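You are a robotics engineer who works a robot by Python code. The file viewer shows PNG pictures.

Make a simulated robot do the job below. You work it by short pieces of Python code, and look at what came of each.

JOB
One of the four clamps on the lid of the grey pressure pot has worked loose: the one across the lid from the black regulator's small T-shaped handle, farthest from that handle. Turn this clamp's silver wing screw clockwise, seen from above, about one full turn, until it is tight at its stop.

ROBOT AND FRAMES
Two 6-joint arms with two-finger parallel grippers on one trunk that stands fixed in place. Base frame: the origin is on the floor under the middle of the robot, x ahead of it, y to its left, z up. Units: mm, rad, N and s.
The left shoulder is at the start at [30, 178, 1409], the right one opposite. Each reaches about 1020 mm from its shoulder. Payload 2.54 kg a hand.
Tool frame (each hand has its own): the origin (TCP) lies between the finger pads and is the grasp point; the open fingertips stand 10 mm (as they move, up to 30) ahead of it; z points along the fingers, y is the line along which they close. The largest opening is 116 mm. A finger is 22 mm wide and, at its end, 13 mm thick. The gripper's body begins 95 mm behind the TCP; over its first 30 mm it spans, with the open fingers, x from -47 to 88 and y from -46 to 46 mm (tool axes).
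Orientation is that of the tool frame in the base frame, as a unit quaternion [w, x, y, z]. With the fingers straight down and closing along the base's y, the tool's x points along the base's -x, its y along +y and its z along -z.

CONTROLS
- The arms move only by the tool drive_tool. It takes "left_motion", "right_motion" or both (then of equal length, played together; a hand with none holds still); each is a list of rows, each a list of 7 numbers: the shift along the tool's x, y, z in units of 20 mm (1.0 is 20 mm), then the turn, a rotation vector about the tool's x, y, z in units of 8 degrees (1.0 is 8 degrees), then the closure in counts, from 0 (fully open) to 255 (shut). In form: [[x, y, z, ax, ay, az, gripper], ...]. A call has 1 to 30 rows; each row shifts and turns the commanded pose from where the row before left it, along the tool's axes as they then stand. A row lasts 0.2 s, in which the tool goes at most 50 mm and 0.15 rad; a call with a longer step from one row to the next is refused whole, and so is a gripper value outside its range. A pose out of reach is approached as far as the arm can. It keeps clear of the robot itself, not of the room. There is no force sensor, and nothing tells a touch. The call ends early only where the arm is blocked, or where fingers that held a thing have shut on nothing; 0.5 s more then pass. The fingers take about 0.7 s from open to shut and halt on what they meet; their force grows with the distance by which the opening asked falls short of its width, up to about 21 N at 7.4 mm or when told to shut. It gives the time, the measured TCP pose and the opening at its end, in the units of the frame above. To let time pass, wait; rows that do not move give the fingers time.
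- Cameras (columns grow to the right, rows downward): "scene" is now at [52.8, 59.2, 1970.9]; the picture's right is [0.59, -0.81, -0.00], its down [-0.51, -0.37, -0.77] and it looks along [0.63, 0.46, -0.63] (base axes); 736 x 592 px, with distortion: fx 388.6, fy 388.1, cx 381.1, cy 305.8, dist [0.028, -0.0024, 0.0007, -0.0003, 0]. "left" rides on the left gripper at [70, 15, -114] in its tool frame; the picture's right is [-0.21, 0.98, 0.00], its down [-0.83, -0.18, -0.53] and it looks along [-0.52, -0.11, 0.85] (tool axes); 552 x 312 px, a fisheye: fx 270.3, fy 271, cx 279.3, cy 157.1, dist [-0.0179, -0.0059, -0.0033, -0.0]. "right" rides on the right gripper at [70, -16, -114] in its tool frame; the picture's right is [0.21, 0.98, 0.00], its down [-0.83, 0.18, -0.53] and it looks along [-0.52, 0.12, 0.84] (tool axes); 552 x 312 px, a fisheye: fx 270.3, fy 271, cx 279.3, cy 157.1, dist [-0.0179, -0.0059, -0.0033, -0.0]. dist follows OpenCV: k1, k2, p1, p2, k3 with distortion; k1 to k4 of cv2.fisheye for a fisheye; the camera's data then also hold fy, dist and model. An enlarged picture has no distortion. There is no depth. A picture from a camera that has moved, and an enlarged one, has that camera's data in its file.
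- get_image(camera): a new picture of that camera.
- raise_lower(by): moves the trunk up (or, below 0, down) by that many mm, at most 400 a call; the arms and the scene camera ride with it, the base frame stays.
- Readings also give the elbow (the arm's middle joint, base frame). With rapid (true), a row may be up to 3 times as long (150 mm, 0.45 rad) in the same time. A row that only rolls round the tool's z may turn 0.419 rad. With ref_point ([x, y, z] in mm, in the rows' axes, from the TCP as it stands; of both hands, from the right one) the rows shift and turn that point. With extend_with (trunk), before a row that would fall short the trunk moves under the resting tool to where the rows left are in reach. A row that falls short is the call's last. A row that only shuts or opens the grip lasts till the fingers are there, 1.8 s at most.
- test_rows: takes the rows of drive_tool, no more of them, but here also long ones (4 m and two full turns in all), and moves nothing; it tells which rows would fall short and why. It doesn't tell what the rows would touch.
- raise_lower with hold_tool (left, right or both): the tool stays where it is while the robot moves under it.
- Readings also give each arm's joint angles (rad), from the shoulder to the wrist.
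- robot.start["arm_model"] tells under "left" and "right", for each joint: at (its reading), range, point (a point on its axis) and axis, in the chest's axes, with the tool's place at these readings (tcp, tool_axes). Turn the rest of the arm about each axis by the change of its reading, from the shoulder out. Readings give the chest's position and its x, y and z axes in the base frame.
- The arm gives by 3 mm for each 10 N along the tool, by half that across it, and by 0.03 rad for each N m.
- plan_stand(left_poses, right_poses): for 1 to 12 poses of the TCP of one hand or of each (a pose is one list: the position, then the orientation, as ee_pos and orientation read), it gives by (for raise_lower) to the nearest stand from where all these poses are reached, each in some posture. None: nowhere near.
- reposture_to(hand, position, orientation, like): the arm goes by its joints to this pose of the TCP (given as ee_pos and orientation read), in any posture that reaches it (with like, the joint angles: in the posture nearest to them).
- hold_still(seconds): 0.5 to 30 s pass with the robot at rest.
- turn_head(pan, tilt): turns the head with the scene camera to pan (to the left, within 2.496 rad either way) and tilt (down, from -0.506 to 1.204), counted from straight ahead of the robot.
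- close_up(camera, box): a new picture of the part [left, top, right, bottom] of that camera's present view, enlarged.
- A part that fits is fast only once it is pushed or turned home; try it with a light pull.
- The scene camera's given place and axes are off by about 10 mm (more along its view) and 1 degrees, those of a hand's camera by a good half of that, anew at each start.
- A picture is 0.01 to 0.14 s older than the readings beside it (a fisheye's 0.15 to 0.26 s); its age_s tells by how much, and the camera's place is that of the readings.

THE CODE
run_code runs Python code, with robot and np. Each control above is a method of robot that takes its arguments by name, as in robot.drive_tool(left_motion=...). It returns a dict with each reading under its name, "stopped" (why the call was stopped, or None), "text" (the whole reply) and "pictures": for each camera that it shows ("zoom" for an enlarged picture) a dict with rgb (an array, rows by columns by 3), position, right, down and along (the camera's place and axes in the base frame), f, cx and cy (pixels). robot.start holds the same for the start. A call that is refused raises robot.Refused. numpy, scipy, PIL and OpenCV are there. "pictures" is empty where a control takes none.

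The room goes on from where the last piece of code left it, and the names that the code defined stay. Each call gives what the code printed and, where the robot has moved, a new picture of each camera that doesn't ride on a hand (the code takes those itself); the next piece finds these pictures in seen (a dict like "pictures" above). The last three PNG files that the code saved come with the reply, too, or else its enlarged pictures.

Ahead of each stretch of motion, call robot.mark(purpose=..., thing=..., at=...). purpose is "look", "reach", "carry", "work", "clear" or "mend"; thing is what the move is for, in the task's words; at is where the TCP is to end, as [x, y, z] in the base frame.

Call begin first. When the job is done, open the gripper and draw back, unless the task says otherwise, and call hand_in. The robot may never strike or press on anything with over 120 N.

Request:
begin()

```text
The code runs in /workdir/runs/start0.
time: 0.0
left_ee_pos: [334.1, 364.6, 1486.4]
left_orientation: [-0.002, 0.0, 1.0, 0.0]
left_finger_gap: 115.9
left_joint angles: [0.55, -0.206, 0.0, 1.641, 0.0, 1.569, -0.55]
left_elbow: [-32.8, 139.6, 1757.2]
right_ee_pos: [527.6, 54.9, 1514.3]
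right_orientation: [-0.001, 0.0, 1.0, -0.001]
right_finger_gap: 116.0
right_joint angles: [-0.44, 0.347, 0.0, 1.51, 0.0, 1.569, 0.44]
right_elbow: [138.7, -129.0, 1740.6]
trunk travel left (down, up): [-457.0, 83.0]
chest position: [2.8, 0.7, 1407.9]
chest axes: [[1.0, 0.0, -0.0021], [0.0, 1.0, -0.001], [0.0021, 0.001, 1.0]]
head pan, tilt: [0.63, 0.682]
at 0 s; pictures: scene
```

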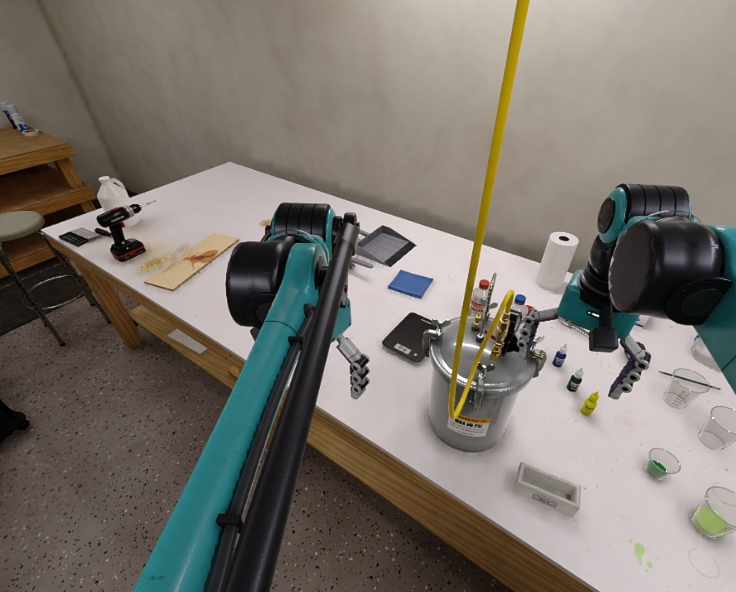

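```python
from PIL import Image
import json
print(robot.start.keys())
print(robot.start['arm_model'])
r=robot.close_up(camera='scene', box=[400,260,580,460])
z=r['pictures']['zoom']
print({k:v for k,v in z.items() if k!='rgb'}, z['rgb'].shape)
Image.fromarray(z['rgb']).save('z0.png')
Z0=z
L0=robot.get_image(camera='left')['pictures']['left']
R0=robot.get_image(camera='right')['pictures']['right']
Image.fromarray(L0['rgb']).resize((1104,624)).save('l0.png')
Image.fromarray(R0['rgb']).resize((1104,624)).save('r0.png')
print({k:v for k,v in L0.items() if k!='rgb'})
print({k:v for k,v in R0.items() if k!='rgb'})
```

```text
dict_keys(['stopped', 'text', 'time', 'left_ee_pos', 'left_orientation', 'left_finger_gap', 'left_joint angles', 'left_elbow', 'right_ee_pos', 'right_orientation', 'right_finger_gap', 'right_joint angles', 'right_elbow', 'trunk travel left (down, up)', 'chest position', 'chest axes', 'head pan, tilt', 'pictures', 'arm_model'])
{'left': {'at': [0.55065, -0.20577, 0.0, 1.63991, -0.00052, 1.56923, -0.55048], 'range': [[-2.25147, 2.25147], [-0.90757, 1.46608], [0.0, 0.0], [0.48869, 2.9147], [-2.86234, 2.86234], [-2.00713, 2.00713], [-3.00197, 3.00197]], 'point': [[27.4, 176.9, -162.2], [27.0, 176.8, 1.5], [8.4, 165.3, 105.3], [-35.2, 138.6, 347.5], [242.3, 309.0, 325.7], [327.5, 361.3, 326.0], [327.7, 361.5, 261.0]], 'axis': [[-0.0021, -0.001, 1.0], [0.0, 0.0, 0.0], [0.0, 0.0, 0.0], [0.0, 0.0, 0.0], [-0.8522, -0.5232, -0.0023], [-0.5232, 0.8522, 0.0002], [-0.0032, -0.0022, 1.0]], 'slides': [False, False, False, False, False, False, False], 'tcp': [328.3, 361.9, 81.0], 'tool_axes': [[-1.0, -0.0002, -0.0032], [-0.0002, 1.0, 0.0022], [0.0032, 0.0022, -1.0]]}, 'right': {'at': [-0.4393, 0.34662, 0.0, 1.50971, -0.00052, 1.56975, 0.4393], 'range': [[-2.25147, 2.25147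], [-0.90757, 1.46608], [0.0, 0.0], [0.48869, 2.9147], [-2.86234, 2.86234], [-2.00713, 2.00713], [-3.00197, 3.00197]], 'point': [[27.4, -179.3, -162.6], [27.0, -179.5, 1.2], [59.5, -164.3, 101.1], [135.1, -128.7, 334.0], [429.9, 9.8, 354.7], [520.4, 52.3, 355.0], [520.6, 52.4, 290.0]], 'axis': [[0.0021, 0.001, -1.0], [0.0, 0.0, 0.0], [0.0, 0.0, 0.0], [0.0, 0.0, 0.0], [0.9051, 0.4253, 0.0023], [-0.4253, 0.9051, -0.0005], [0.0033, 0.001, -1.0]], 'slides': [False, False, False, False, False, False, False], 'tcp': [521.2, 52.6, 110.0], 'tool_axes': [[-1.0, 0.0, -0.0033], [0.0, 1.0, 0.001], [0.0033, 0.001, -1.0]]}}
{'position': array([  52.8,   59.2, 1970.9]), 'right': array([ 5.888e-01, -8.083e-01, -4.000e-04]), 'down': array([-0.5117, -0.3723, -0.7743]), 'along': array([ 0.6257,  0.4561, -0.6329]), 'f': 1147.2, 'cx': 48.5, 'cy': 135.2, 'age_s': 0.114} (589, 736, 3)
{'position': array([ 264.6,  379.7, 1599.8]), 'right': array([0.2159, 0.9764, 0.001 ]), 'down': array([ 0.8257, -0.1831,  0.5336]), 'along': array([ 0.5212, -0.1144, -0.8458]), 'f': 270.3, 'cx': 279.3, 'cy': 157.1, 'fy': 271.0, 'dist': array([-0.0179, -0.0059, -0.0033, -0.    ]), 'model': 'fisheye', 'age_s': 0.212}
{'position': array([ 456.4,   40.5, 1628.6]), 'right': array([-2.157e-01,  9.765e-01,  1.000e-04]), 'down': array([0.8259, 0.1825, 0.5335]), 'along': array([ 0.5209,  0.1151, -0.8458]), 'f': 270.3, 'cx': 279.3, 'cy': 157.1, 'fy': 271.0, 'dist': array([-0.0179, -0.0059, -0.0033, -0.    ]), 'model': 'fisheye', 'age_s': 0.196}
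at 0 s; pictures: z0.png, l0.png, r0.png
```

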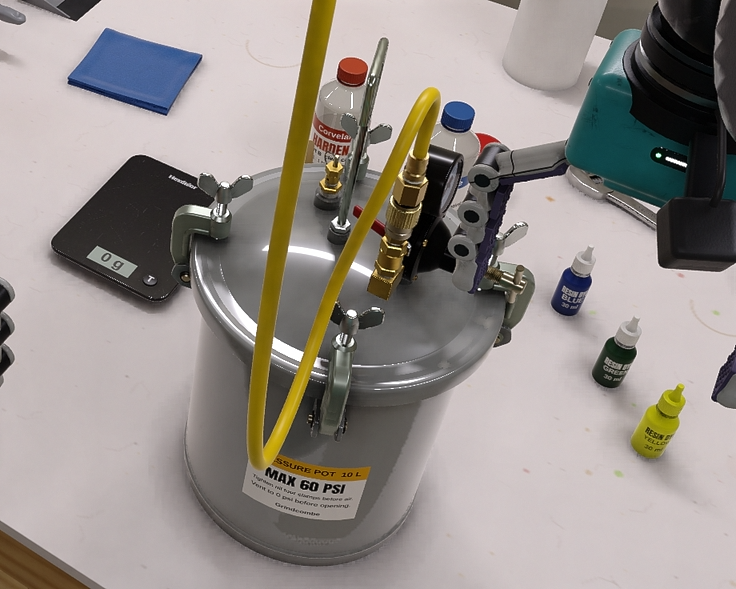

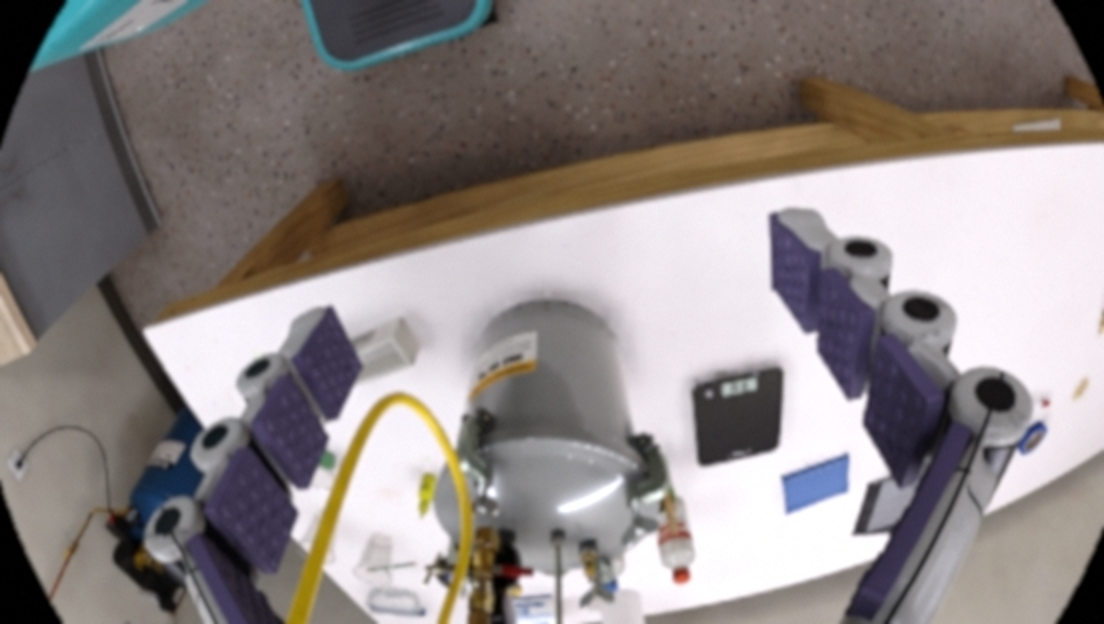

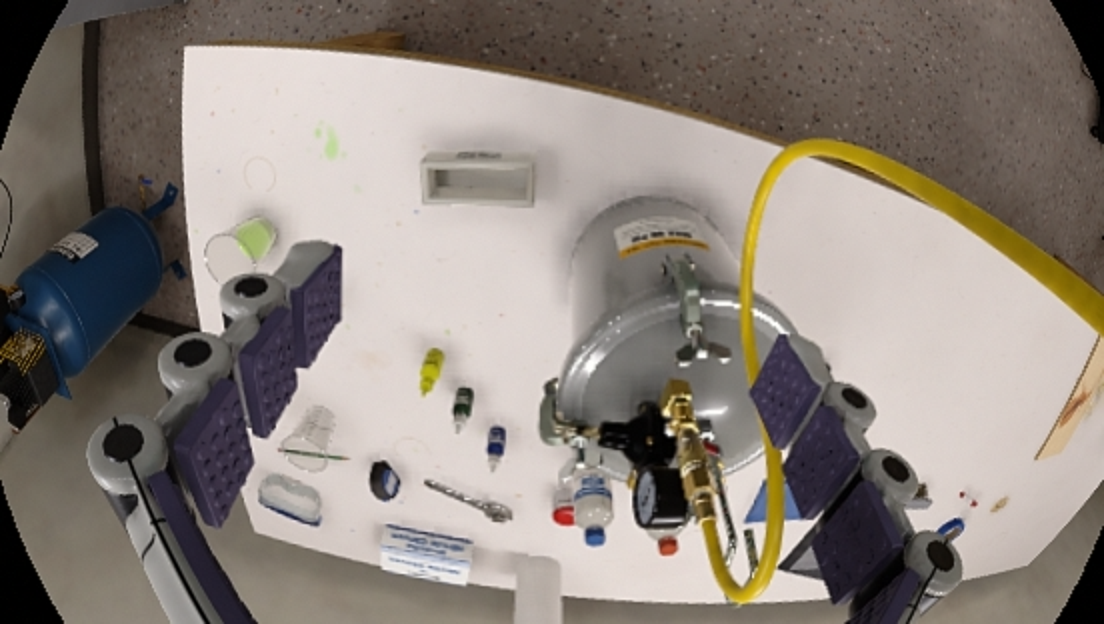

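```python
def cu(cam,box,name):
    z=robot.close_up(camera=cam, box=box)['pictures']['zoom']
    Image.fromarray(z['rgb']).save(name)
    print(name,{k:v for k,v in z.items() if k!='rgb'}, z['rgb'].shape)
    return z
Z1=cu('scene',[410,305,470,365],'z1.png')
Z2=cu('right',[255,160,375,280],'z2.png')
Z3=cu('left',[200,180,360,312],'z3.png')
```

```text
z1.png {'position': array([  52.8,   59.2, 1970.9]), 'right': array([ 5.888e-01, -8.083e-01, -4.000e-04]), 'down': array([-0.5117, -0.3723, -0.7743]), 'along': array([ 0.6257,  0.4561, -0.6329]), 'f': 3812.3, 'cx': -209.1, 'cy': 8.0, 'age_s': 0.114} (589, 736, 3)
z2.png {'position': array([ 456.4,   40.5, 1628.6]), 'right': array([-2.157e-01,  9.765e-01,  1.000e-04]), 'down': array([0.8259, 0.1825, 0.5335]), 'along': array([ 0.5209,  0.1151, -0.8458]), 'f': 1094.5, 'cx': 108.7, 'cy': -12.1, 'age_s': 0.196} (552, 552, 3)
z3.png {'position': array([ 264.6,  379.7, 1599.8]), 'right': array([0.2159, 0.9764, 0.001 ]), 'down': array([ 0.8257, -0.1831,  0.5336]), 'along': array([ 0.5212, -0.1144, -0.8458]), 'f': 790.3, 'cx': 273.3, 'cy': -24.3, 'age_s': 0.212} (552, 552, 3)
at 0 s; pictures: z1.png, z2.png, z3.png
```

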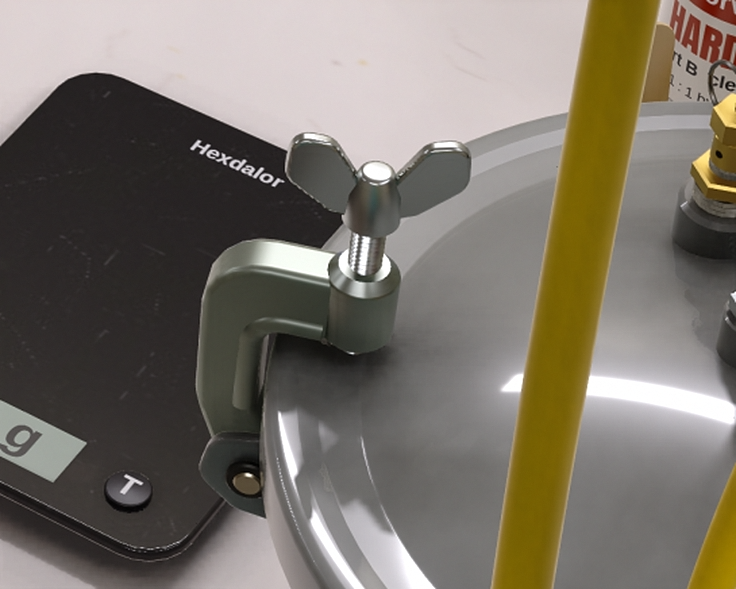

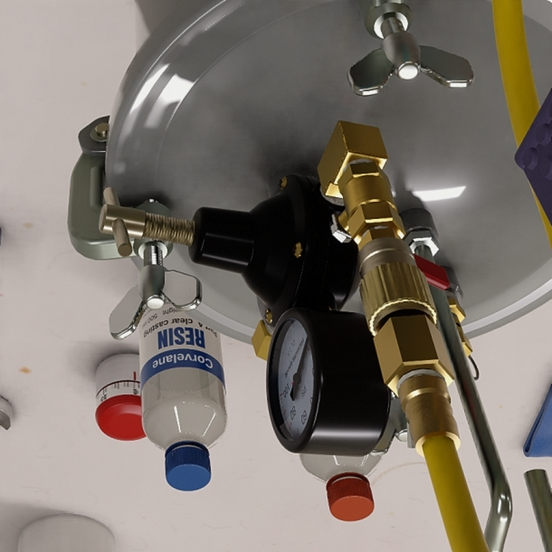

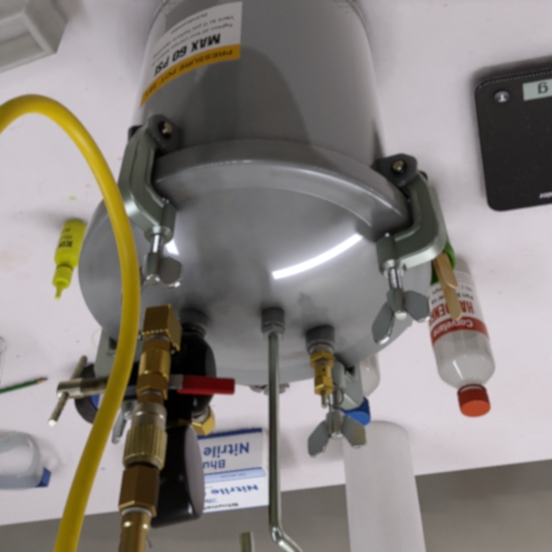

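```python
Z4=cu('left',[295,235,345,285],'z4.png')
Z5=cu('scene',[455,265,545,355],'z5.png')
Z6=cu('scene',[455,335,515,395],'z6.png')
```

```text
z4.png {'position': array([ 264.6,  379.7, 1599.8]), 'right': array([0.2159, 0.9764, 0.001 ]), 'down': array([ 0.8257, -0.1831,  0.5336]), 'along': array([ 0.5212, -0.1144, -0.8458]), 'f': 2059.2, 'cx': -64.6, 'cy': -570.1, 'age_s': 0.212} (552, 552, 3)
z5.png {'position': array([  52.8,   59.2, 1970.9]), 'right': array([ 5.888e-01, -8.083e-01, -4.000e-04]), 'down': array([-0.5117, -0.3723, -0.7743]), 'along': array([ 0.6257,  0.4561, -0.6329]), 'f': 2542.7, 'cx': -407.3, 'cy': 266.8, 'age_s': 0.114} (589, 736, 3)
z6.png {'position': array([  52.8,   59.2, 1970.9]), 'right': array([ 5.888e-01, -8.083e-01, -4.000e-04]), 'down': array([-0.5117, -0.3723, -0.7743]), 'along': array([ 0.6257,  0.4561, -0.6329]), 'f': 3817.5, 'cx': -649.9, 'cy': -286.4, 'age_s': 0.114} (589, 736, 3)
at 0 s; pictures: z4.png, z5.png, z6.png
```

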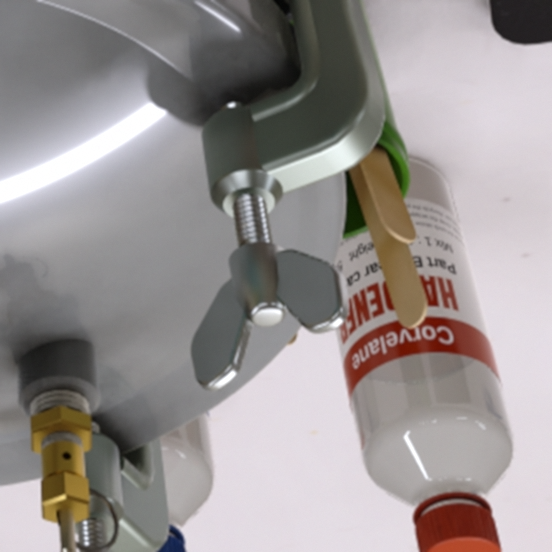

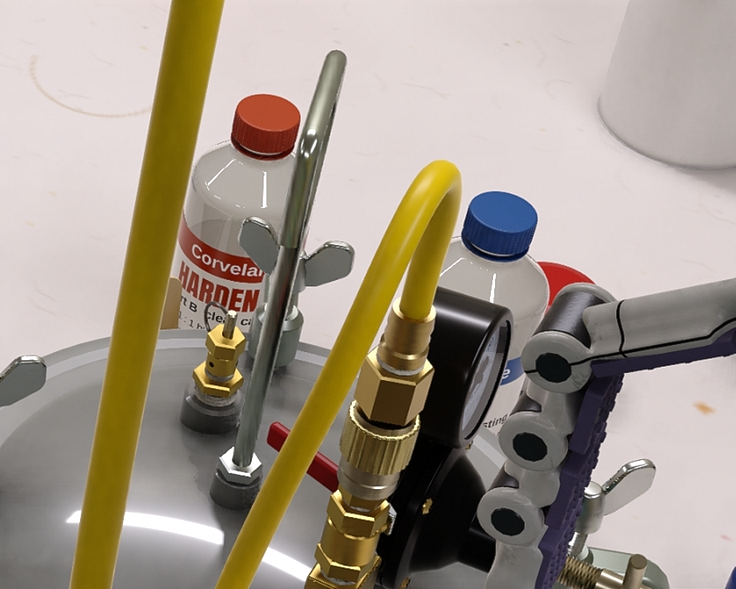

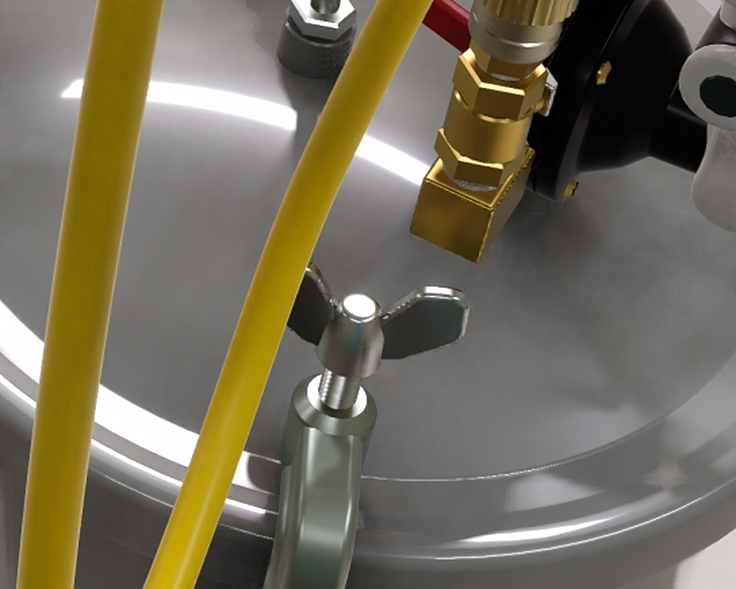

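```python
import cv2
from scipy.spatial.transform import Rotation as Rot
np.set_printoptions(precision=3,suppress=True)
def ray(p,u,v):
    if p.get('model')=='fisheye':
        K=np.array([[p['f'],0,p['cx']],[0,p['fy'],p['cy']],[0,0,1.]])
        x,y=cv2.fisheye.undistortPoints(np.array([[[u,v]]],float),K,np.array(p['dist'],float))[0,0]
    elif 'dist' in p:
        K=np.array([[p['f'],0,p['cx']],[0,p['fy'],p['cy']],[0,0,1.]])
        x,y=cv2.undistortPoints(np.array([[[u,v]]],float),K,np.array(p['dist'],float))[0,0]
    else:
        x=(u-p['cx'])/p['f'];y=(v-p['cy'])/p['f']
    d=x*np.array(p['right'])+y*np.array(p['down'])+np.array(p['along'])
    return np.array(p['position'],float),d/np.linalg.norm(d)
def tri(*rs):
    A=np.zeros((3,3));b=np.zeros(3)
    for o,d in rs:
        M=np.eye(3)-np.outer(d,d);A+=M;b+=M@o
    X=np.linalg.solve(A,b)
    return X,[round(float(np.linalg.norm(np.cross(X-o,d))),1) for o,d in rs]
def atz(r,z):
    o,d=r;return o+d*(z-o[2])/d[2]
def proj(p,X):
    d=np.array(X,float)-p['position']
    c=np.array([d@p['right'],d@p['down'],d@p['along']])
    if p.get('model')=='fisheye':
        K=np.array([[p['f'],0,p['cx']],[0,p['fy'],p['cy']],[0,0,1.]])
        return cv2.fisheye.distortPoints(np.array([[c[:2]/c[2]]]),K,np.array(p['dist'],float))[0,0]
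    if 'dist' in p:
        K=np.array([[p['f'],0,p['cx']],[0,p['fy'],p['cy']],[0,0,1.]])
        return cv2.projectPoints(c[None],np.zeros(3),np.zeros(3),K,np.array(p['dist'],float))[0][0,0]
    return np.array([p['cx']+p['f']*c[0]/c[2],p['cy']+p['f']*c[1]/c[2]])
print('hub top',tri(ray(Z1,376,172),ray(Z4,267,316)))
print('wing L tip',tri(ray(Z1,303,137),ray(Z4,333,323)))
print('wing R tip',tri(ray(Z1,455,146),ray(Z4,218,382)))
print('front hub',tri(ray(Z6,359,305),ray(Z2,408,71)), tri(ray(Z6,359,305),ray(Z2,408,71),ray(Z3,153,281)))
print('safety valve',tri(ray(Z5,231,314),ray(Z3,325,407)))
print('handle base',tri(ray(Z5,241,462),ray(Z3,273,330)),tri(ray(Z5,241,462),ray(Z2,423,245)))
print('red cap',tri(ray(Z5,267,112),ray(Z3,475,407)))
```

```text
hub top (array([ 736.112,  367.58 , 1296.93 ]), [14.5, 14.5])
wing L tip (array([ 724.571,  383.571, 1308.866]), [14.7, 14.7])
wing R tip (array([ 750.417,  352.671, 1303.423]), [14.6, 14.6])
front hub (array([ 699.439,  225.619, 1267.455]), [8.4, 8.4]) (array([ 681.073,  216.043, 1282.551]), [14.3, 5.2, 11.5])
safety valve (array([ 821.521,  302.609, 1302.   ]), [15.1, 15.1])
handle base (array([ 778.149,  274.2  , 1268.427]), [16.1, 16.1]) (array([ 832.414,  292.269, 1226.28 ]), [9.0, 9.0])
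red cap (array([1196.623,  422.7  , 1120.778]), [24.2, 24.2])
at 0 s; pictures: none, as the robot has not moved
```

```python
Z7=cu('left',[205,225,275,295],'z7.png')
Z8=cu('left',[335,170,435,270],'z8.png')
Z9=cu('scene',[365,255,465,365],'z9.png')
```

```text
z7.png {'position': array([ 264.6,  379.7, 1599.8]), 'right': array([0.216, 0.976, 0.001]), 'down': array([ 0.826, -0.183,  0.534]), 'along': array([ 0.521, -0.114, -0.846]), 'f': 1708.1, 'cx': 556.9, 'cy': -437.7, 'age_s': 0.212} (552, 552, 3)
z8.png {'position': array([ 264.6,  379.7, 1599.8]), 'right': array([0.216, 0.976, 0.001]), 'down': array([ 0.826, -0.183,  0.534]), 'along': array([ 0.521, -0.114, -0.846]), 'f': 1105.3, 'cx': -231.7, 'cy': -34.2, 'age_s': 0.212} (552, 552, 3)
z9.png {'position': array([  52.8,   59.2, 1970.9]), 'right': array([ 0.589, -0.808, -0.   ]), 'down': array([-0.512, -0.372, -0.774]), 'along': array([ 0.626,  0.456, -0.633]), 'f': 2079.2, 'cx': 186.8, 'cy': 272.0, 'age_s': 0.114} (589, 736, 3)
at 0 s; pictures: z7.png, z8.png, z9.png
```

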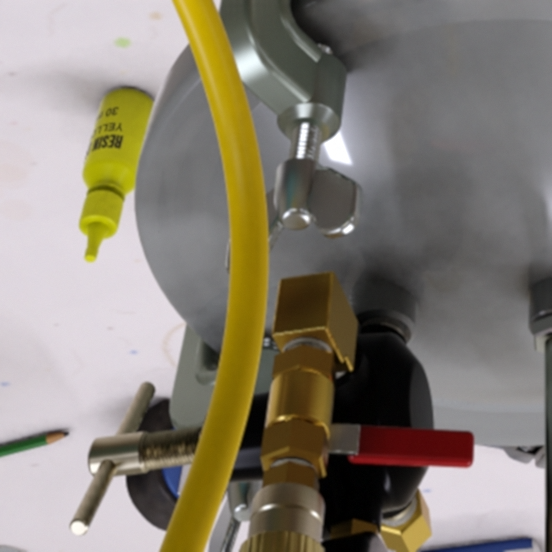

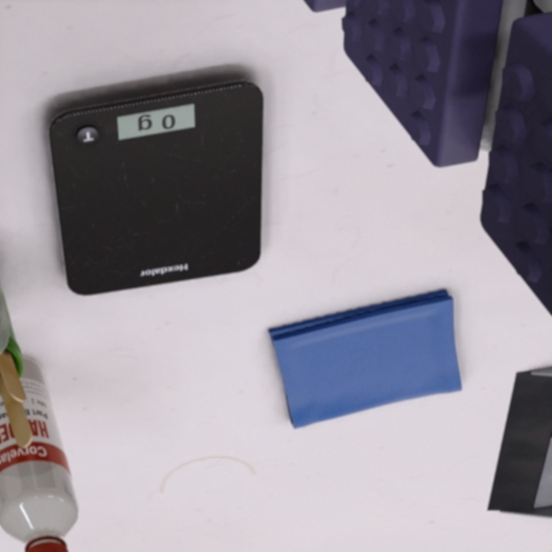

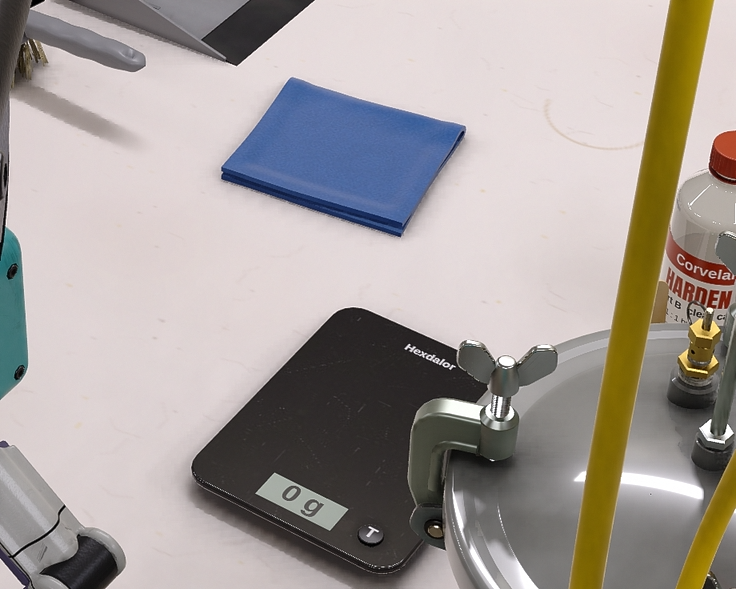

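```python
Z10=cu('left',[150,145,270,265],'z10.png')
Z11=cu('right',[180,60,360,240],'z11.png')
Z12=cu('scene',[490,340,670,520],'z12.png')
```

```text
z10.png {'position': array([ 264.6,  379.7, 1599.8]), 'right': array([0.216, 0.976, 0.001]), 'down': array([ 0.826, -0.183,  0.534]), 'along': array([ 0.521, -0.114, -0.846]), 'f': 1055.0, 'cx': 588.0, 'cy': 56.9, 'age_s': 0.212} (552, 552, 3)
z11.png {'position': array([ 456.4,   40.5, 1628.6]), 'right': array([-0.216,  0.977,  0.   ]), 'down': array([0.826, 0.182, 0.533]), 'along': array([ 0.521,  0.115, -0.846]), 'f': 756.4, 'cx': 307.0, 'cy': 299.5, 'age_s': 0.196} (552, 552, 3)
z12.png {'position': array([  52.8,   59.2, 1970.9]), 'right': array([ 0.589, -0.808, -0.   ]), 'down': array([-0.512, -0.372, -0.774]), 'along': array([ 0.626,  0.456, -0.633]), 'f': 1281.9, 'cx': -279.9, 'cy': -111.0, 'age_s': 0.114} (589, 736, 3)
at 0 s; pictures: z10.png, z11.png, z12.png
```

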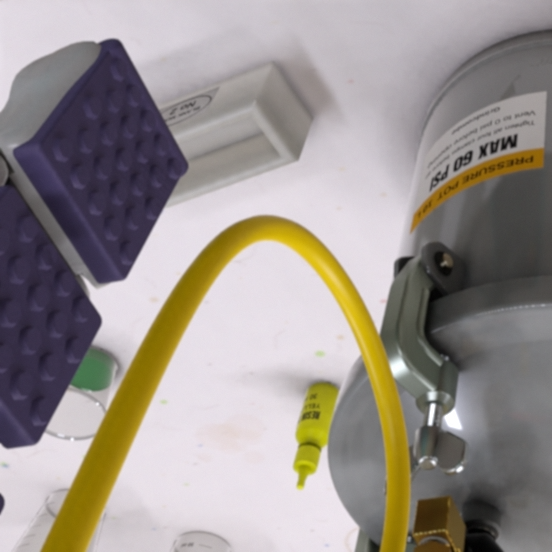

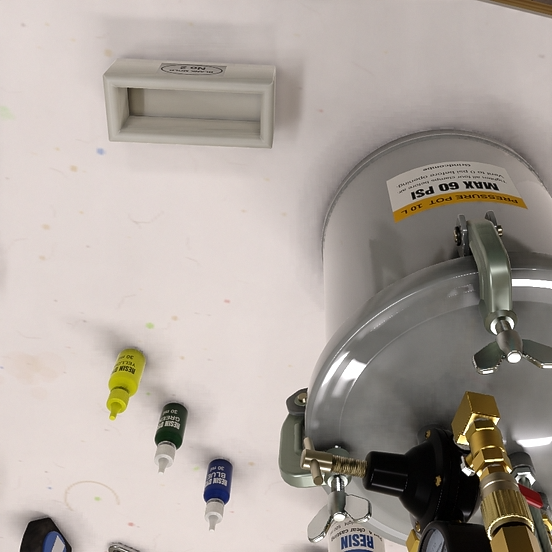

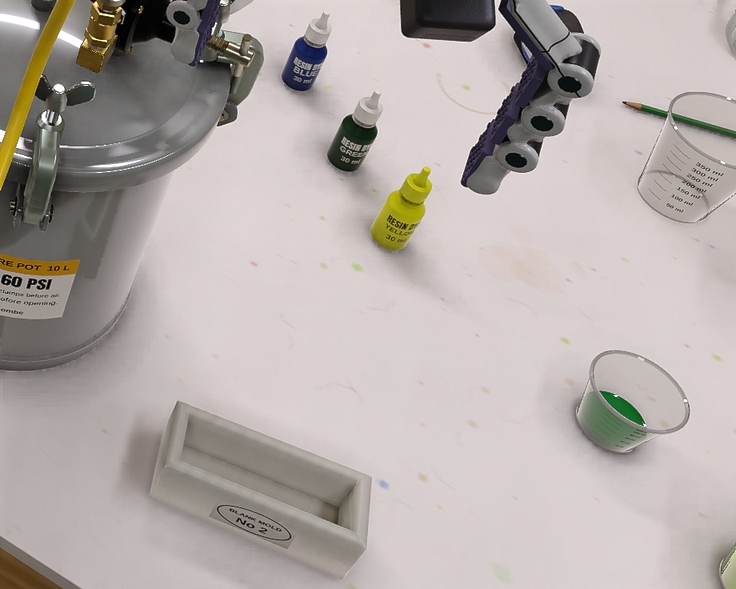

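```python
from scipy.optimize import least_squares
for z in (Z0,Z1,Z5,Z6,Z9,Z12): z['cam']='scene'
for z in (Z3,Z4,Z7,Z8,Z10,L0): z['cam']='left'
for z in (Z2,Z11,R0): z['cam']='right'
obs={
'hub':[(Z1,376,172),(Z4,267,316)],
'fronthub':[(Z6,359,305),(Z2,408,71),(Z7,296,218)],
'safety':[(Z5,231,314),(Z3,325,407)],
'redcap':[(Z5,267,110),(Z3,475,407),(Z2,350,505)],
'bluecap':[(Z5,501,211),(Z2,188,474)],
'yellowtip':[(Z12,427,169),(Z11,112,418),(Z7,90,258)],
'greentip':[(Z12,377,94),(Z11,162,471)],
'bluetip':[(Z12,326,15),(Z11,212,528)],
'greendot':[(Z12,358,267),(Z11,150,326),(Z7,123,42)],
'bluedot':[(Z12,384,484),(Z11,101,152)],
'Tbtn':[(Z9,371,533),(Z8,88,136)],
'disp1':[(Z9,275,473),(Z8,195,127)],
'disp2':[(Z9,256,493),(Z8,195,104)],
'cloth1':[(Z9,292,78),(Z8,461,389)],
'cloth2':[(Z9,465,127),(Z8,295,427)],
'mould1':[(Z12,179,402),(Z11,271,146),(Z10,297,158)],
'pencil':[(Z12,623,102),(Z7,68,432)],
'label1':[(Z12,80,260),(Z11,396,221),(Z10,410,233)],
'pin':[(Z1,246,482),(Z3,398,168)],
}
cams=['scene','left','right']
def corr(p,c):
    # c: rotation(3, cam frame rad), translation (3, cam frame mm)
    Rm=np.array([p['right'],p['down'],p['along']]).T
    q=dict(p); R2=Rm@Rot.from_rotvec(c[:3]).as_matrix()
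    q['position']=np.array(p['position'])+Rm@c[3:]
    q['right'],q['down'],q['along']=R2.T
    return q
def BA(obs,extra=None,verbose=True):
    names=list(obs)
    X0=np.array([tri(*[ray(*o) for o in obs[n]])[0] for n in names])
    sig={'scene':np.array([.01,.01,.01,6,6,10]),'left':np.array([.006,.006,.006,3.5,3.5,5]),'right':np.array([.006,.006,.006,3.5,3.5,5])}
    def res(x):
        C={c:x[6*i:6*i+6]*sig[c] for i,c in enumerate(cams)}
        X=x[18:].reshape(-1,3);r=list(x[:18])
        for n,P in zip(names,X):
            for p,u,v in obs[n]:
                s=max(1.0,p['f']*0.0009)
                r+=list((proj(corr(p,C[p['cam']]),P)-[u,v])/s)
        if extra: r+=extra(dict(zip(names,X)),C)
        return np.array(r)
    s=least_squares(res,np.r_[np.zeros(18),X0.ravel()])
    C={c:s.x[6*i:6*i+6]*sig[c] for i,c in enumerate(cams)}
    X=dict(zip(names,s.x[18:].reshape(-1,3)))
    cov=np.linalg.inv(s.jac.T@s.jac);sd=np.sqrt(np.diag(cov))[18:].reshape(-1,3)
    if verbose:
        print('cost',s.cost)
        for c in cams: print(c,np.degrees(C[c][:3]),C[c][3:])
        for n,d in zip(names,sd):
            print(n,X[n].round(1),d.round(1),[tuple((proj(corr(p,C[p['cam']]),X[n])-[u,v]).round(1).tolist()) for p,u,v in obs[n]])
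    return C,X
C,X=BA(obs,lambda X,C:[(X['greendot'][2]-X['bluedot'][2])/1])
```

```text
cost 10.401209780419043
scene [-1.166  0.68   0.514] [-0.937 -1.031  5.981]
left [-0.277  0.443  0.099] [ 1.78   1.786 -2.053]
right [ 0.007  0.029 -0.372] [-1.811 -2.746  0.359]
hub [ 755.8  365.4 1275.4] [6.5 3.8 5.9] [(-0.0, -0.2), (-0.0, -0.0)]
fronthub [ 683.9  212.2 1273.1] [5.1 3.1 5.6] [(1.0, 1.7), (0.1, -0.2), (0.5, 0.6)]
safety [ 838.4  297.6 1284.3] [7.4 3.6 6.1] [(-0.2, -1.5), (-0.3, -0.4)]
redcap [1239.8  421.  1085.1] [14.4  5.9 10. ] [(1.8, 3.1), (0.8, 0.3), (0.2, 0.2)]
bluecap [1240.7  282.  1077. ] [18.8  6.  13.3] [(-0.1, 0.1), (-0.0, 0.0)]
yellowtip [1031.8  -47.8 1004.9] [11.3  5.6 10.8] [(0.7, -0.3), (0.6, -0.1), (-0.2, -0.3)]
greentip [1107.3   13.2  996.5] [55.6  5.8 52.4] [(-0.2, -0.2), (-0.2, -0.1)]
bluetip [1189.7   84.5  995.8] [44.3  5.2 37.7] [(0.1, -0.3), (0.0, -0.3)]
greendot [980.1 -32.6 897.4] [10.6  5.5 12.1] [(0.0, -0.2), (-0.1, -0.1), (0.1, -0.0)]
bluedot [ 777.7 -105.5  897.4] [ 7.7  5.9 12.1] [(-0.3, -0.1), (-0.3, -0.0)]
Tbtn [912.6 514.  917. ] [11.1  6.5 13. ] [(-0.1, 1.0), (0.2, 0.3)]
disp1 [927.9 601.8 910.8] [12.5  8.  14.4] [(-0.0, 0.3), (0.1, 0.1)]
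disp2 [905.7 603.  908.1] [12.2  8.  14.5] [(-0.0, 1.0), (0.2, 0.3)]
cloth1 [1363.3  869.8  891.2] [24.6 15.3 18.3] [(-0.1, -0.2), (-0.1, -0.0)]
cloth2 [1384.2  704.8  894.6] [22.7 11.3 16.7] [(-0.2, -0.5), (-0.1, -0.1)]
mould1 [710.7  59.8 956.1] [ 6.4  4.2 10. ] [(-0.5, 0.1), (-0.3, 0.1), (-0.1, 0.1)]
pencil [1354.9 -211.3  898.2] [18.2  8.4 14.4] [(0.0, -0.2), (-0.1, -0.2)]
label1 [ 706.9  167.9 1071.7] [5.9 3.6 8.1] [(-0.6, -0.1), (-0.3, 0.4), (-0.3, -0.2)]
pin [ 733.   382.2 1164.9] [6.6 4.1 7.5] [(0.2, -2.8), (-0.3, -0.5)]
at 0 s; pictures: none, as the robot has not moved
```

```python
def cr(p,u,v): return ray(corr(p,C[p['cam']]),u,v)
print('wing L tip',tri(cr(Z1,303,137),cr(Z4,333,323)))
print('wing R tip',tri(cr(Z1,455,146),cr(Z4,218,382)))
print('boss top',tri(cr(Z1,365,268),cr(Z4,248,198)))
print('handle base',tri(cr(Z5,241,462),cr(Z3,273,330),cr(Z2,423,245)))
print('handle corner',tri(cr(Z5,310,140),cr(Z3,277,535)),tri(cr(Z5,310,140),cr(Z2,500,505)))
print('T end',tri(cr(Z12,247,38),cr(Z7,78,526),cr(Z2,124,250)))
S0=robot.start['pictures']['scene'];S0['cam']='scene'
print({k:v for k,v in S0.items() if k!='rgb'})
# hose: scene polyline vs right / left polylines
def yellow(p):
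    h=cv2.cvtColor(p['rgb'],cv2.COLOR_RGB2HSV)
    return ((h[...,0]>18)&(h[...,0]<32)&(h[...,1]>150)&(h[...,2]>70))
from scipy.ndimage import distance_transform_edt as edt
DL=edt(~yellow(L0));DR=edt(~yellow(R0))
for u,v in [(522,2),(503,100),(485,200),(466,300),(457,360),(452,410),(462,402),(475,365),(490,328),(510,292)]:
    o,d=cr(S0,u,v);out=[]
    for t in np.arange(300,1300,5):
        P=o+d*t;e=[]
        for p,D in((L0,DL),(R0,DR)):
            q=proj(corr(p,C[p['cam']]),P)
            e.append(D[int(q[1]),int(q[0])] if 0<=q[0]<552 and 0<=q[1]<312 and (P-p['position'])@p['along']>0 else -1)
        if max(e)==0: out.append((P.round().tolist(),[int(a) for a in e]))
    print((u,v),out[::2])
```

```text
wing L tip (array([ 743.383,  381.939, 1288.252]), [0.2, 0.2])
wing R tip (array([ 768.697,  349.669, 1283.488]), [0.1, 0.1])
boss top (array([ 757.121,  365.392, 1238.452]), [0.1, 0.1])
handle base (array([ 796.823,  268.813, 1247.334]), [1.6, 1.8, 0.8])
handle corner (array([ 818.297,  271.83 , 1382.537]), [11.3, 11.3]) (array([ 828.825,  282.005, 1372.723]), [11.2, 11.2])
T end (array([ 773.347,  116.347, 1306.393]), [0.6, 0.3, 0.4])
{'position': array([  52.8,   59.2, 1970.9]), 'right': array([ 0.589, -0.808, -0.   ]), 'down': array([-0.512, -0.372, -0.774]), 'along': array([ 0.626,  0.456, -0.633]), 'f': 388.6, 'cx': 381.1, 'cy': 305.8, 'fy': 388.1, 'dist': array([ 0.028, -0.002,  0.001, -0.   ,  0.   ]), 'model': 'radial', 'age_s': 0.114, 'cam': 'scene'}
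(522, 2) []
(503, 100) []
(485, 200) []
(466, 300) []
(457, 360) [([471.0, 206.0, 1495.0], [0, 0])]
(452, 410) [([482.0, 201.0, 1348.0], [0, 0])]
(462, 402) [([565.0, 210.0, 1271.0], [0, 0])]
(475, 365) [([632.0, 220.0, 1321.0], [0, 0])]
(490, 328) [([643.0, 210.0, 1429.0], [-1, 0]), ([650.0, 212.0, 1422.0], [-1, 0])]
(510, 292) [([692.0, 202.0, 1493.0], [-1, 0]), ([700.0, 204.0, 1487.0], [-1, 0]), ([707.0, 205.0, 1482.0], [-1, 0]), ([715.0, 207.0, 1476.0], [-1, 0]), ([723.0, 209.0, 1470.0], [-1, 0]), ([731.0, 211.0, 1464.0], [-1, 0]), ([739.0, 212.0, 1458.0], [-1, 0])]
at 0 s; pictures: none, as the robot has not moved
```

```python
Z13=cu('right',[320,225,407,312],'z13.png');Z13['cam']='right'
Z14=cu('left',[250,252,310,312],'z14.png');Z14['cam']='left'
Z15=cu('scene',[200,180,400,420],'z15.png');Z15['cam']='scene'
for u,v in [(522,2),(503,100),(485,200),(466,300),(457,360)]:
    o,d=cr(S0,u,v);print(o+d*(206-o[1])/d[1])
```

```text
z13.png {'position': array([ 456.4,   40.5, 1628.6]), 'right': array([-0.216,  0.977,  0.   ]), 'down': array([0.826, 0.182, 0.533]), 'along': array([ 0.521,  0.115, -0.846]), 'f': 1197.0, 'cx': -173.1, 'cy': -309.1, 'age_s': 0.196} (552, 552, 3)
z14.png {'position': array([ 264.6,  379.7, 1599.8]), 'right': array([0.216, 0.976, 0.001]), 'down': array([ 0.826, -0.183,  0.534]), 'along': array([ 0.521, -0.114, -0.846]), 'f': 1927.1, 'cx': 270.1, 'cy': -705.3, 'age_s': 0.212} (552, 552, 3)
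z15.png {'position': array([  52.8,   59.2, 1970.9]), 'right': array([ 0.589, -0.808, -0.   ]), 'down': array([-0.512, -0.372, -0.774]), 'along': array([ 0.626,  0.456, -0.633]), 'f': 954.7, 'cx': 565.7, 'cy': 308.6, 'age_s': 0.114} (589, 736, 3)
[ 461.89   206.    1947.423]
[ 461.063  206.    1874.915]
[ 463.702  206.    1772.412]
[ 462.382  206.    1625.813]
[ 471.771  206.    1493.642]
at 0 s; pictures: z13.png, z14.png, z15.png
```

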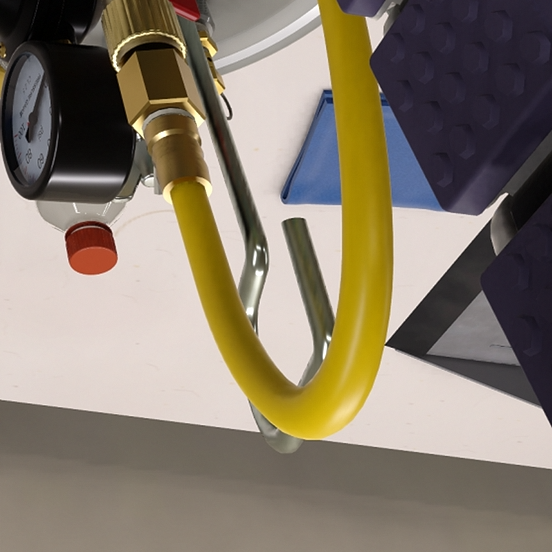

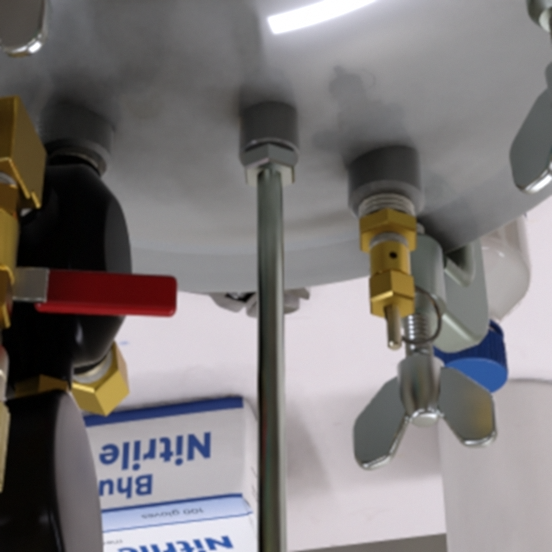

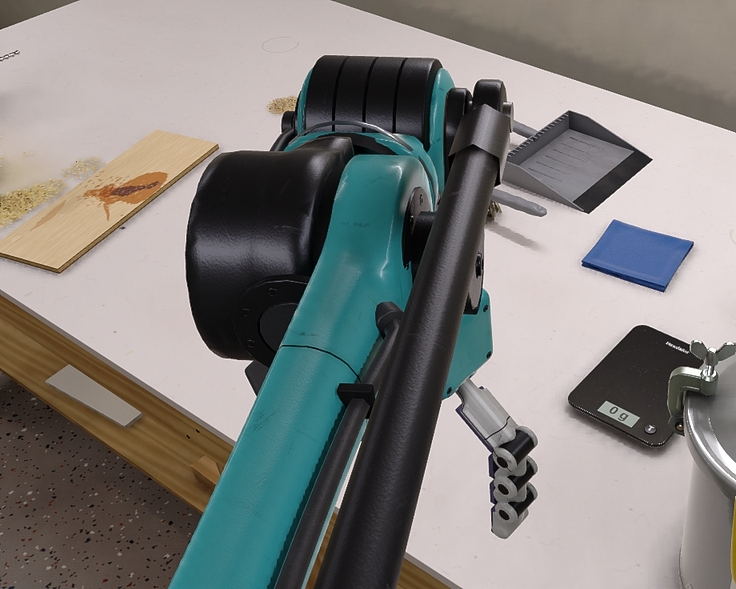

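```python
# hose upper part from the right camera vs the scene's hose plane
o1,d1=cr(S0,503,100);_,d2=cr(S0,466,300);n=np.cross(d1,d2);n/=np.linalg.norm(n)
for p,u,v in [(R0,548,155),(R0,520,134),(R0,490,112),(R0,450,88),(L0,150,308),(L0,160,272),(L0,170,243)]:
    o,d=cr(p,u,v);t=(o1-o)@n/(d@n);print(p['cam'],(o+d*t).round())
a=0.55;lat=np.array([-np.sin(a),np.cos(a),0]);fw=np.array([np.cos(a),np.sin(a),0])
for nm,(u,v) in dict(rodend=(513,112),rodside=(500,180),wristR=(448,85),wristL=(300,95)).items():
    for zz in (1735,1770,1800):
        P=atz(cr(Z15,u,v),zz)-np.array([30,178,0]);print(nm,zz,(P@fw).round(),(P@lat).round())
def Rq(q): return Rot.from_quat([q[1],q[2],q[3],q[0]])
def Rdown(az):
    a=np.radians(az);x=np.array([np.cos(a),np.sin(a),0]);z=np.array([0,0,-1.]);return Rot.from_matrix(np.array([x,np.cross(z,x),z]).T)
def azim(q):
    x=Rq(q).as_matrix()[:,0];return np.degrees(np.arctan2(x[1],x[0]))%360
def mkrows(p0,r0,poses):
    rows=[];p=np.array(p0,float);r=r0
    for P,R,g in poses:
        dp=r.inv().apply(np.array(P)-p)/20;dr=np.degrees((r.inv()*R).as_rotvec())/8
        rows.append([*map(float,dp),*map(float,dr),float(g)]);p=np.array(P,float);r=R
    return rows
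st=robot.start
p0=np.array(st['left_ee_pos']);r0=Rq(st['left_orientation'])
rows=mkrows(p0,r0,[([756,365,1360],Rdown(128),160),([756,365,1285],Rdown(128),160),([756,365,1285],Rdown(28),160),([756,365,1285],Rdown(118),160),([756,365,1285],Rdown(208),160)])
print(robot.test_rows(left_motion=rows)['text'])
```

```text
right [ 469.  208. 1542.]
right [ 472.  209. 1511.]
right [ 473.  209. 1473.]
right [ 476.  210. 1409.]
left [ 470.  209. 1503.]
left [ 469.  208. 1458.]
left [ 470.  208. 1415.]
rodend 1735 384.0 -58.0
rodend 1770 320.0 -66.0
rodend 1800 266.0 -73.0
rodside 1735 322.0 -59.0
rodside 1770 268.0 -67.0
rodside 1800 222.0 -74.0
wristR 1735 410.0 -22.0
wristR 1770 343.0 -35.0
wristR 1800 285.0 -47.0
wristL 1735 394.0 52.0
wristL 1770 329.0 27.0
wristL 1800 274.0 6.0
every row is in reach
at 0 s; pictures: scene
```

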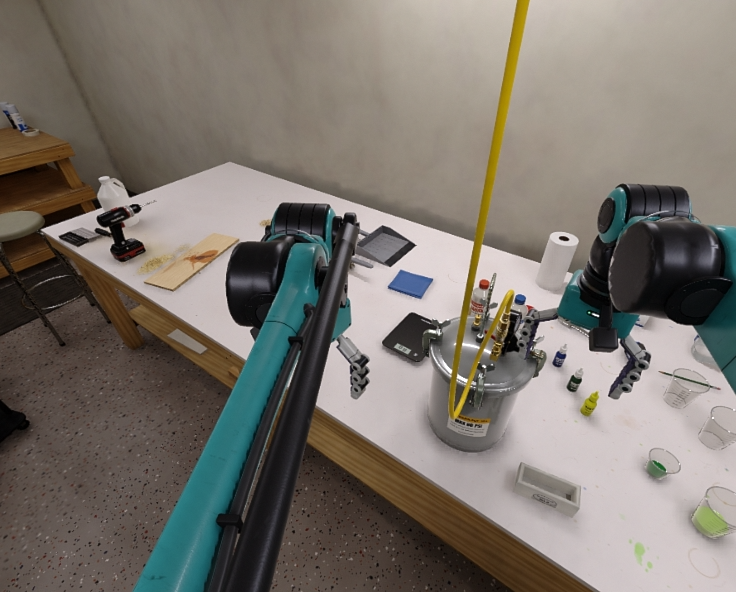

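```python
from scipy.spatial.transform import Slerp
def ease(n,ramp=3):
    v=np.array([min(1,(i+0.7)/ramp,(n-1-i+0.7)/ramp) for i in range(n)]);return np.cumsum(v)/v.sum()
cmd={'p':p0.copy(),'r':r0,'g':0}
def show(r):
    for k in ('stopped','time','left_ee_pos','left_orientation','left_finger_gap','left_joint angles','left_elbow','chest position'): print(k,r[k])
    print('az',azim(r['left_orientation']),'zaxis',Rq(r['left_orientation']).as_matrix()[:,2])
def play(poses):
    global last
    rows=mkrows(cmd['p'],cmd['r'],poses)
    last=robot.drive_tool(left_motion=rows)
    cmd['p'],cmd['r'],cmd['g']=np.array(poses[-1][0],float),poses[-1][1],poses[-1][2]
    show(last);return last
def line(P,R,g,n,ramp=3):
    sl=Slerp([0,1],Rot.concatenate([cmd['r'],R]))
    return [(cmd['p']+(np.array(P)-cmd['p'])*s,sl(min(s,1)),cmd['g']+(g-cmd['g'])*s) for s in ease(n,ramp)]
robot.mark(purpose='reach',thing='silver wing screw of the loose clamp',at=[756,365,1285])
play(line([735,378,1365],Rdown(128),160,13))
L1=robot.get_image(camera='left')['pictures']['left'];L1['cam']='left'
Image.fromarray(L1['rgb']).resize((1104,624)).save('l1.png')
print(proj(corr(L1,C['left']),X['hub']))
```

```text
stopped None
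time 3.9
left_ee_pos [735.7, 376.6, 1367.9]
left_orientation [0.002, 0.436, 0.9, 0.003]
left_finger_gap 44.3
left_joint angles [0.272, 1.016, 0.0, 1.506, -0.002, 1.562, -1.175]
left_elbow [321.2, 258.6, 1595.1]
chest position [5.9, 1.4, 1408.2]
az 128.30457821403178 zaxis [ 0.006  0.004 -1.   ]
[290.764 112.732]
at 4 s; pictures: scene, l1.png
```

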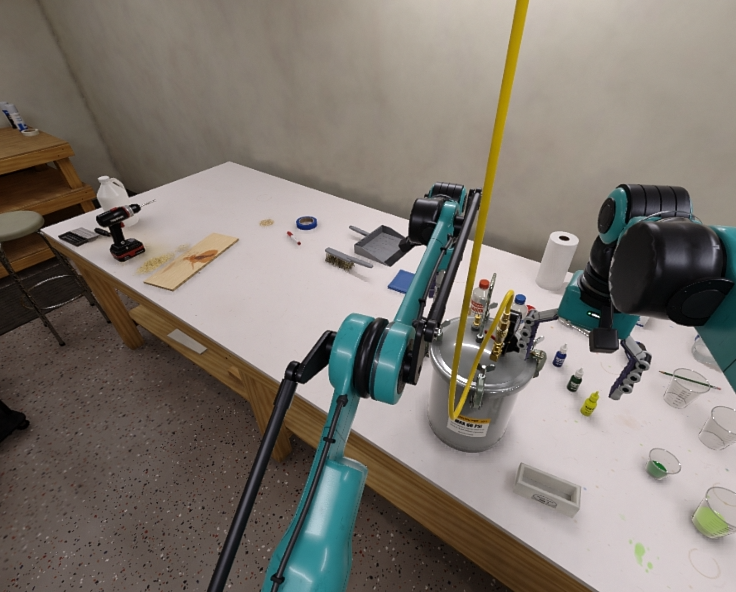

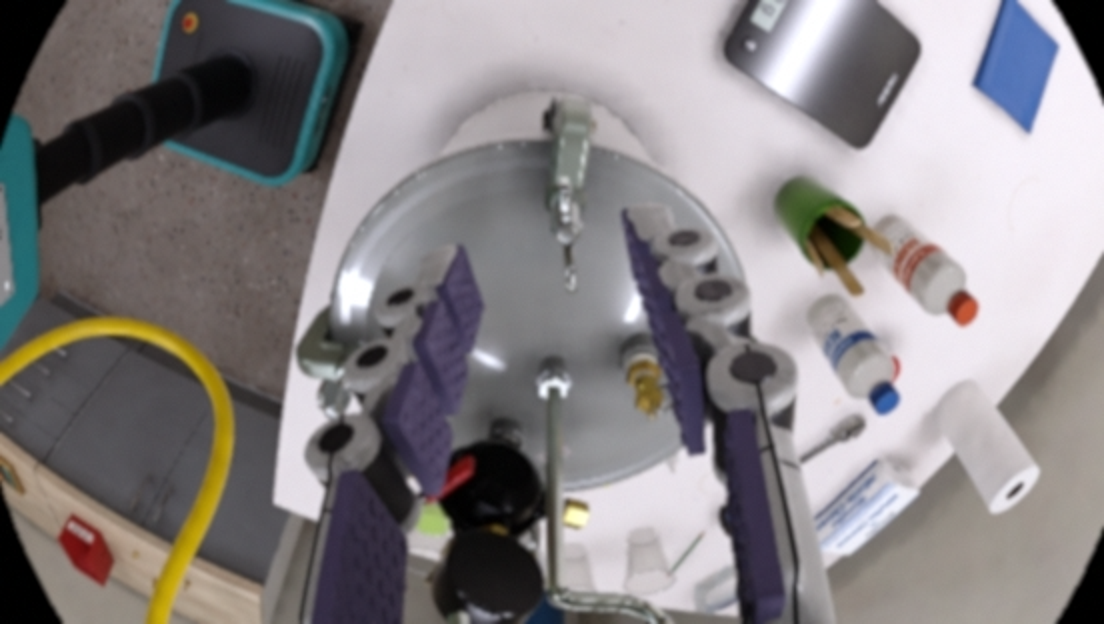

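```python
A1=cu('left',[250,85,320,155],'a1.png');A1['cam']='left'
A2=cu('left',[180,60,380,260],'a2.png');A2['cam']='left'
A3=cu('scene',[390,170,530,360],'a3.png');A3['cam']='scene'
```

```text
a1.png {'position': array([ 704. ,  439.3, 1481. ]), 'right': array([0.899, 0.437, 0.006]), 'down': array([ 0.367, -0.763,  0.532]), 'along': array([ 0.237, -0.477, -0.847]), 'f': 2059.2, 'cx': 230.3, 'cy': 567.2, 'age_s': 0.236} (552, 552, 3)
a2.png {'position': array([ 704. ,  439.3, 1481. ]), 'right': array([0.899, 0.437, 0.006]), 'down': array([ 0.367, -0.763,  0.532]), 'along': array([ 0.237, -0.477, -0.847]), 'f': 670.3, 'cx': 273.6, 'cy': 267.0, 'age_s': 0.236} (552, 552, 3)
a3.png {'position': array([  55.4,   59.7, 1970.9]), 'right': array([ 0.589, -0.808, -0.001]), 'down': array([-0.513, -0.372, -0.773]), 'along': array([ 0.625,  0.456, -0.634]), 'f': 1205.0, 'cx': 124.1, 'cy': 420.5, 'age_s': 0.105} (589, 736, 3)
at 4 s; pictures: a1.png, a2.png, a3.png
```

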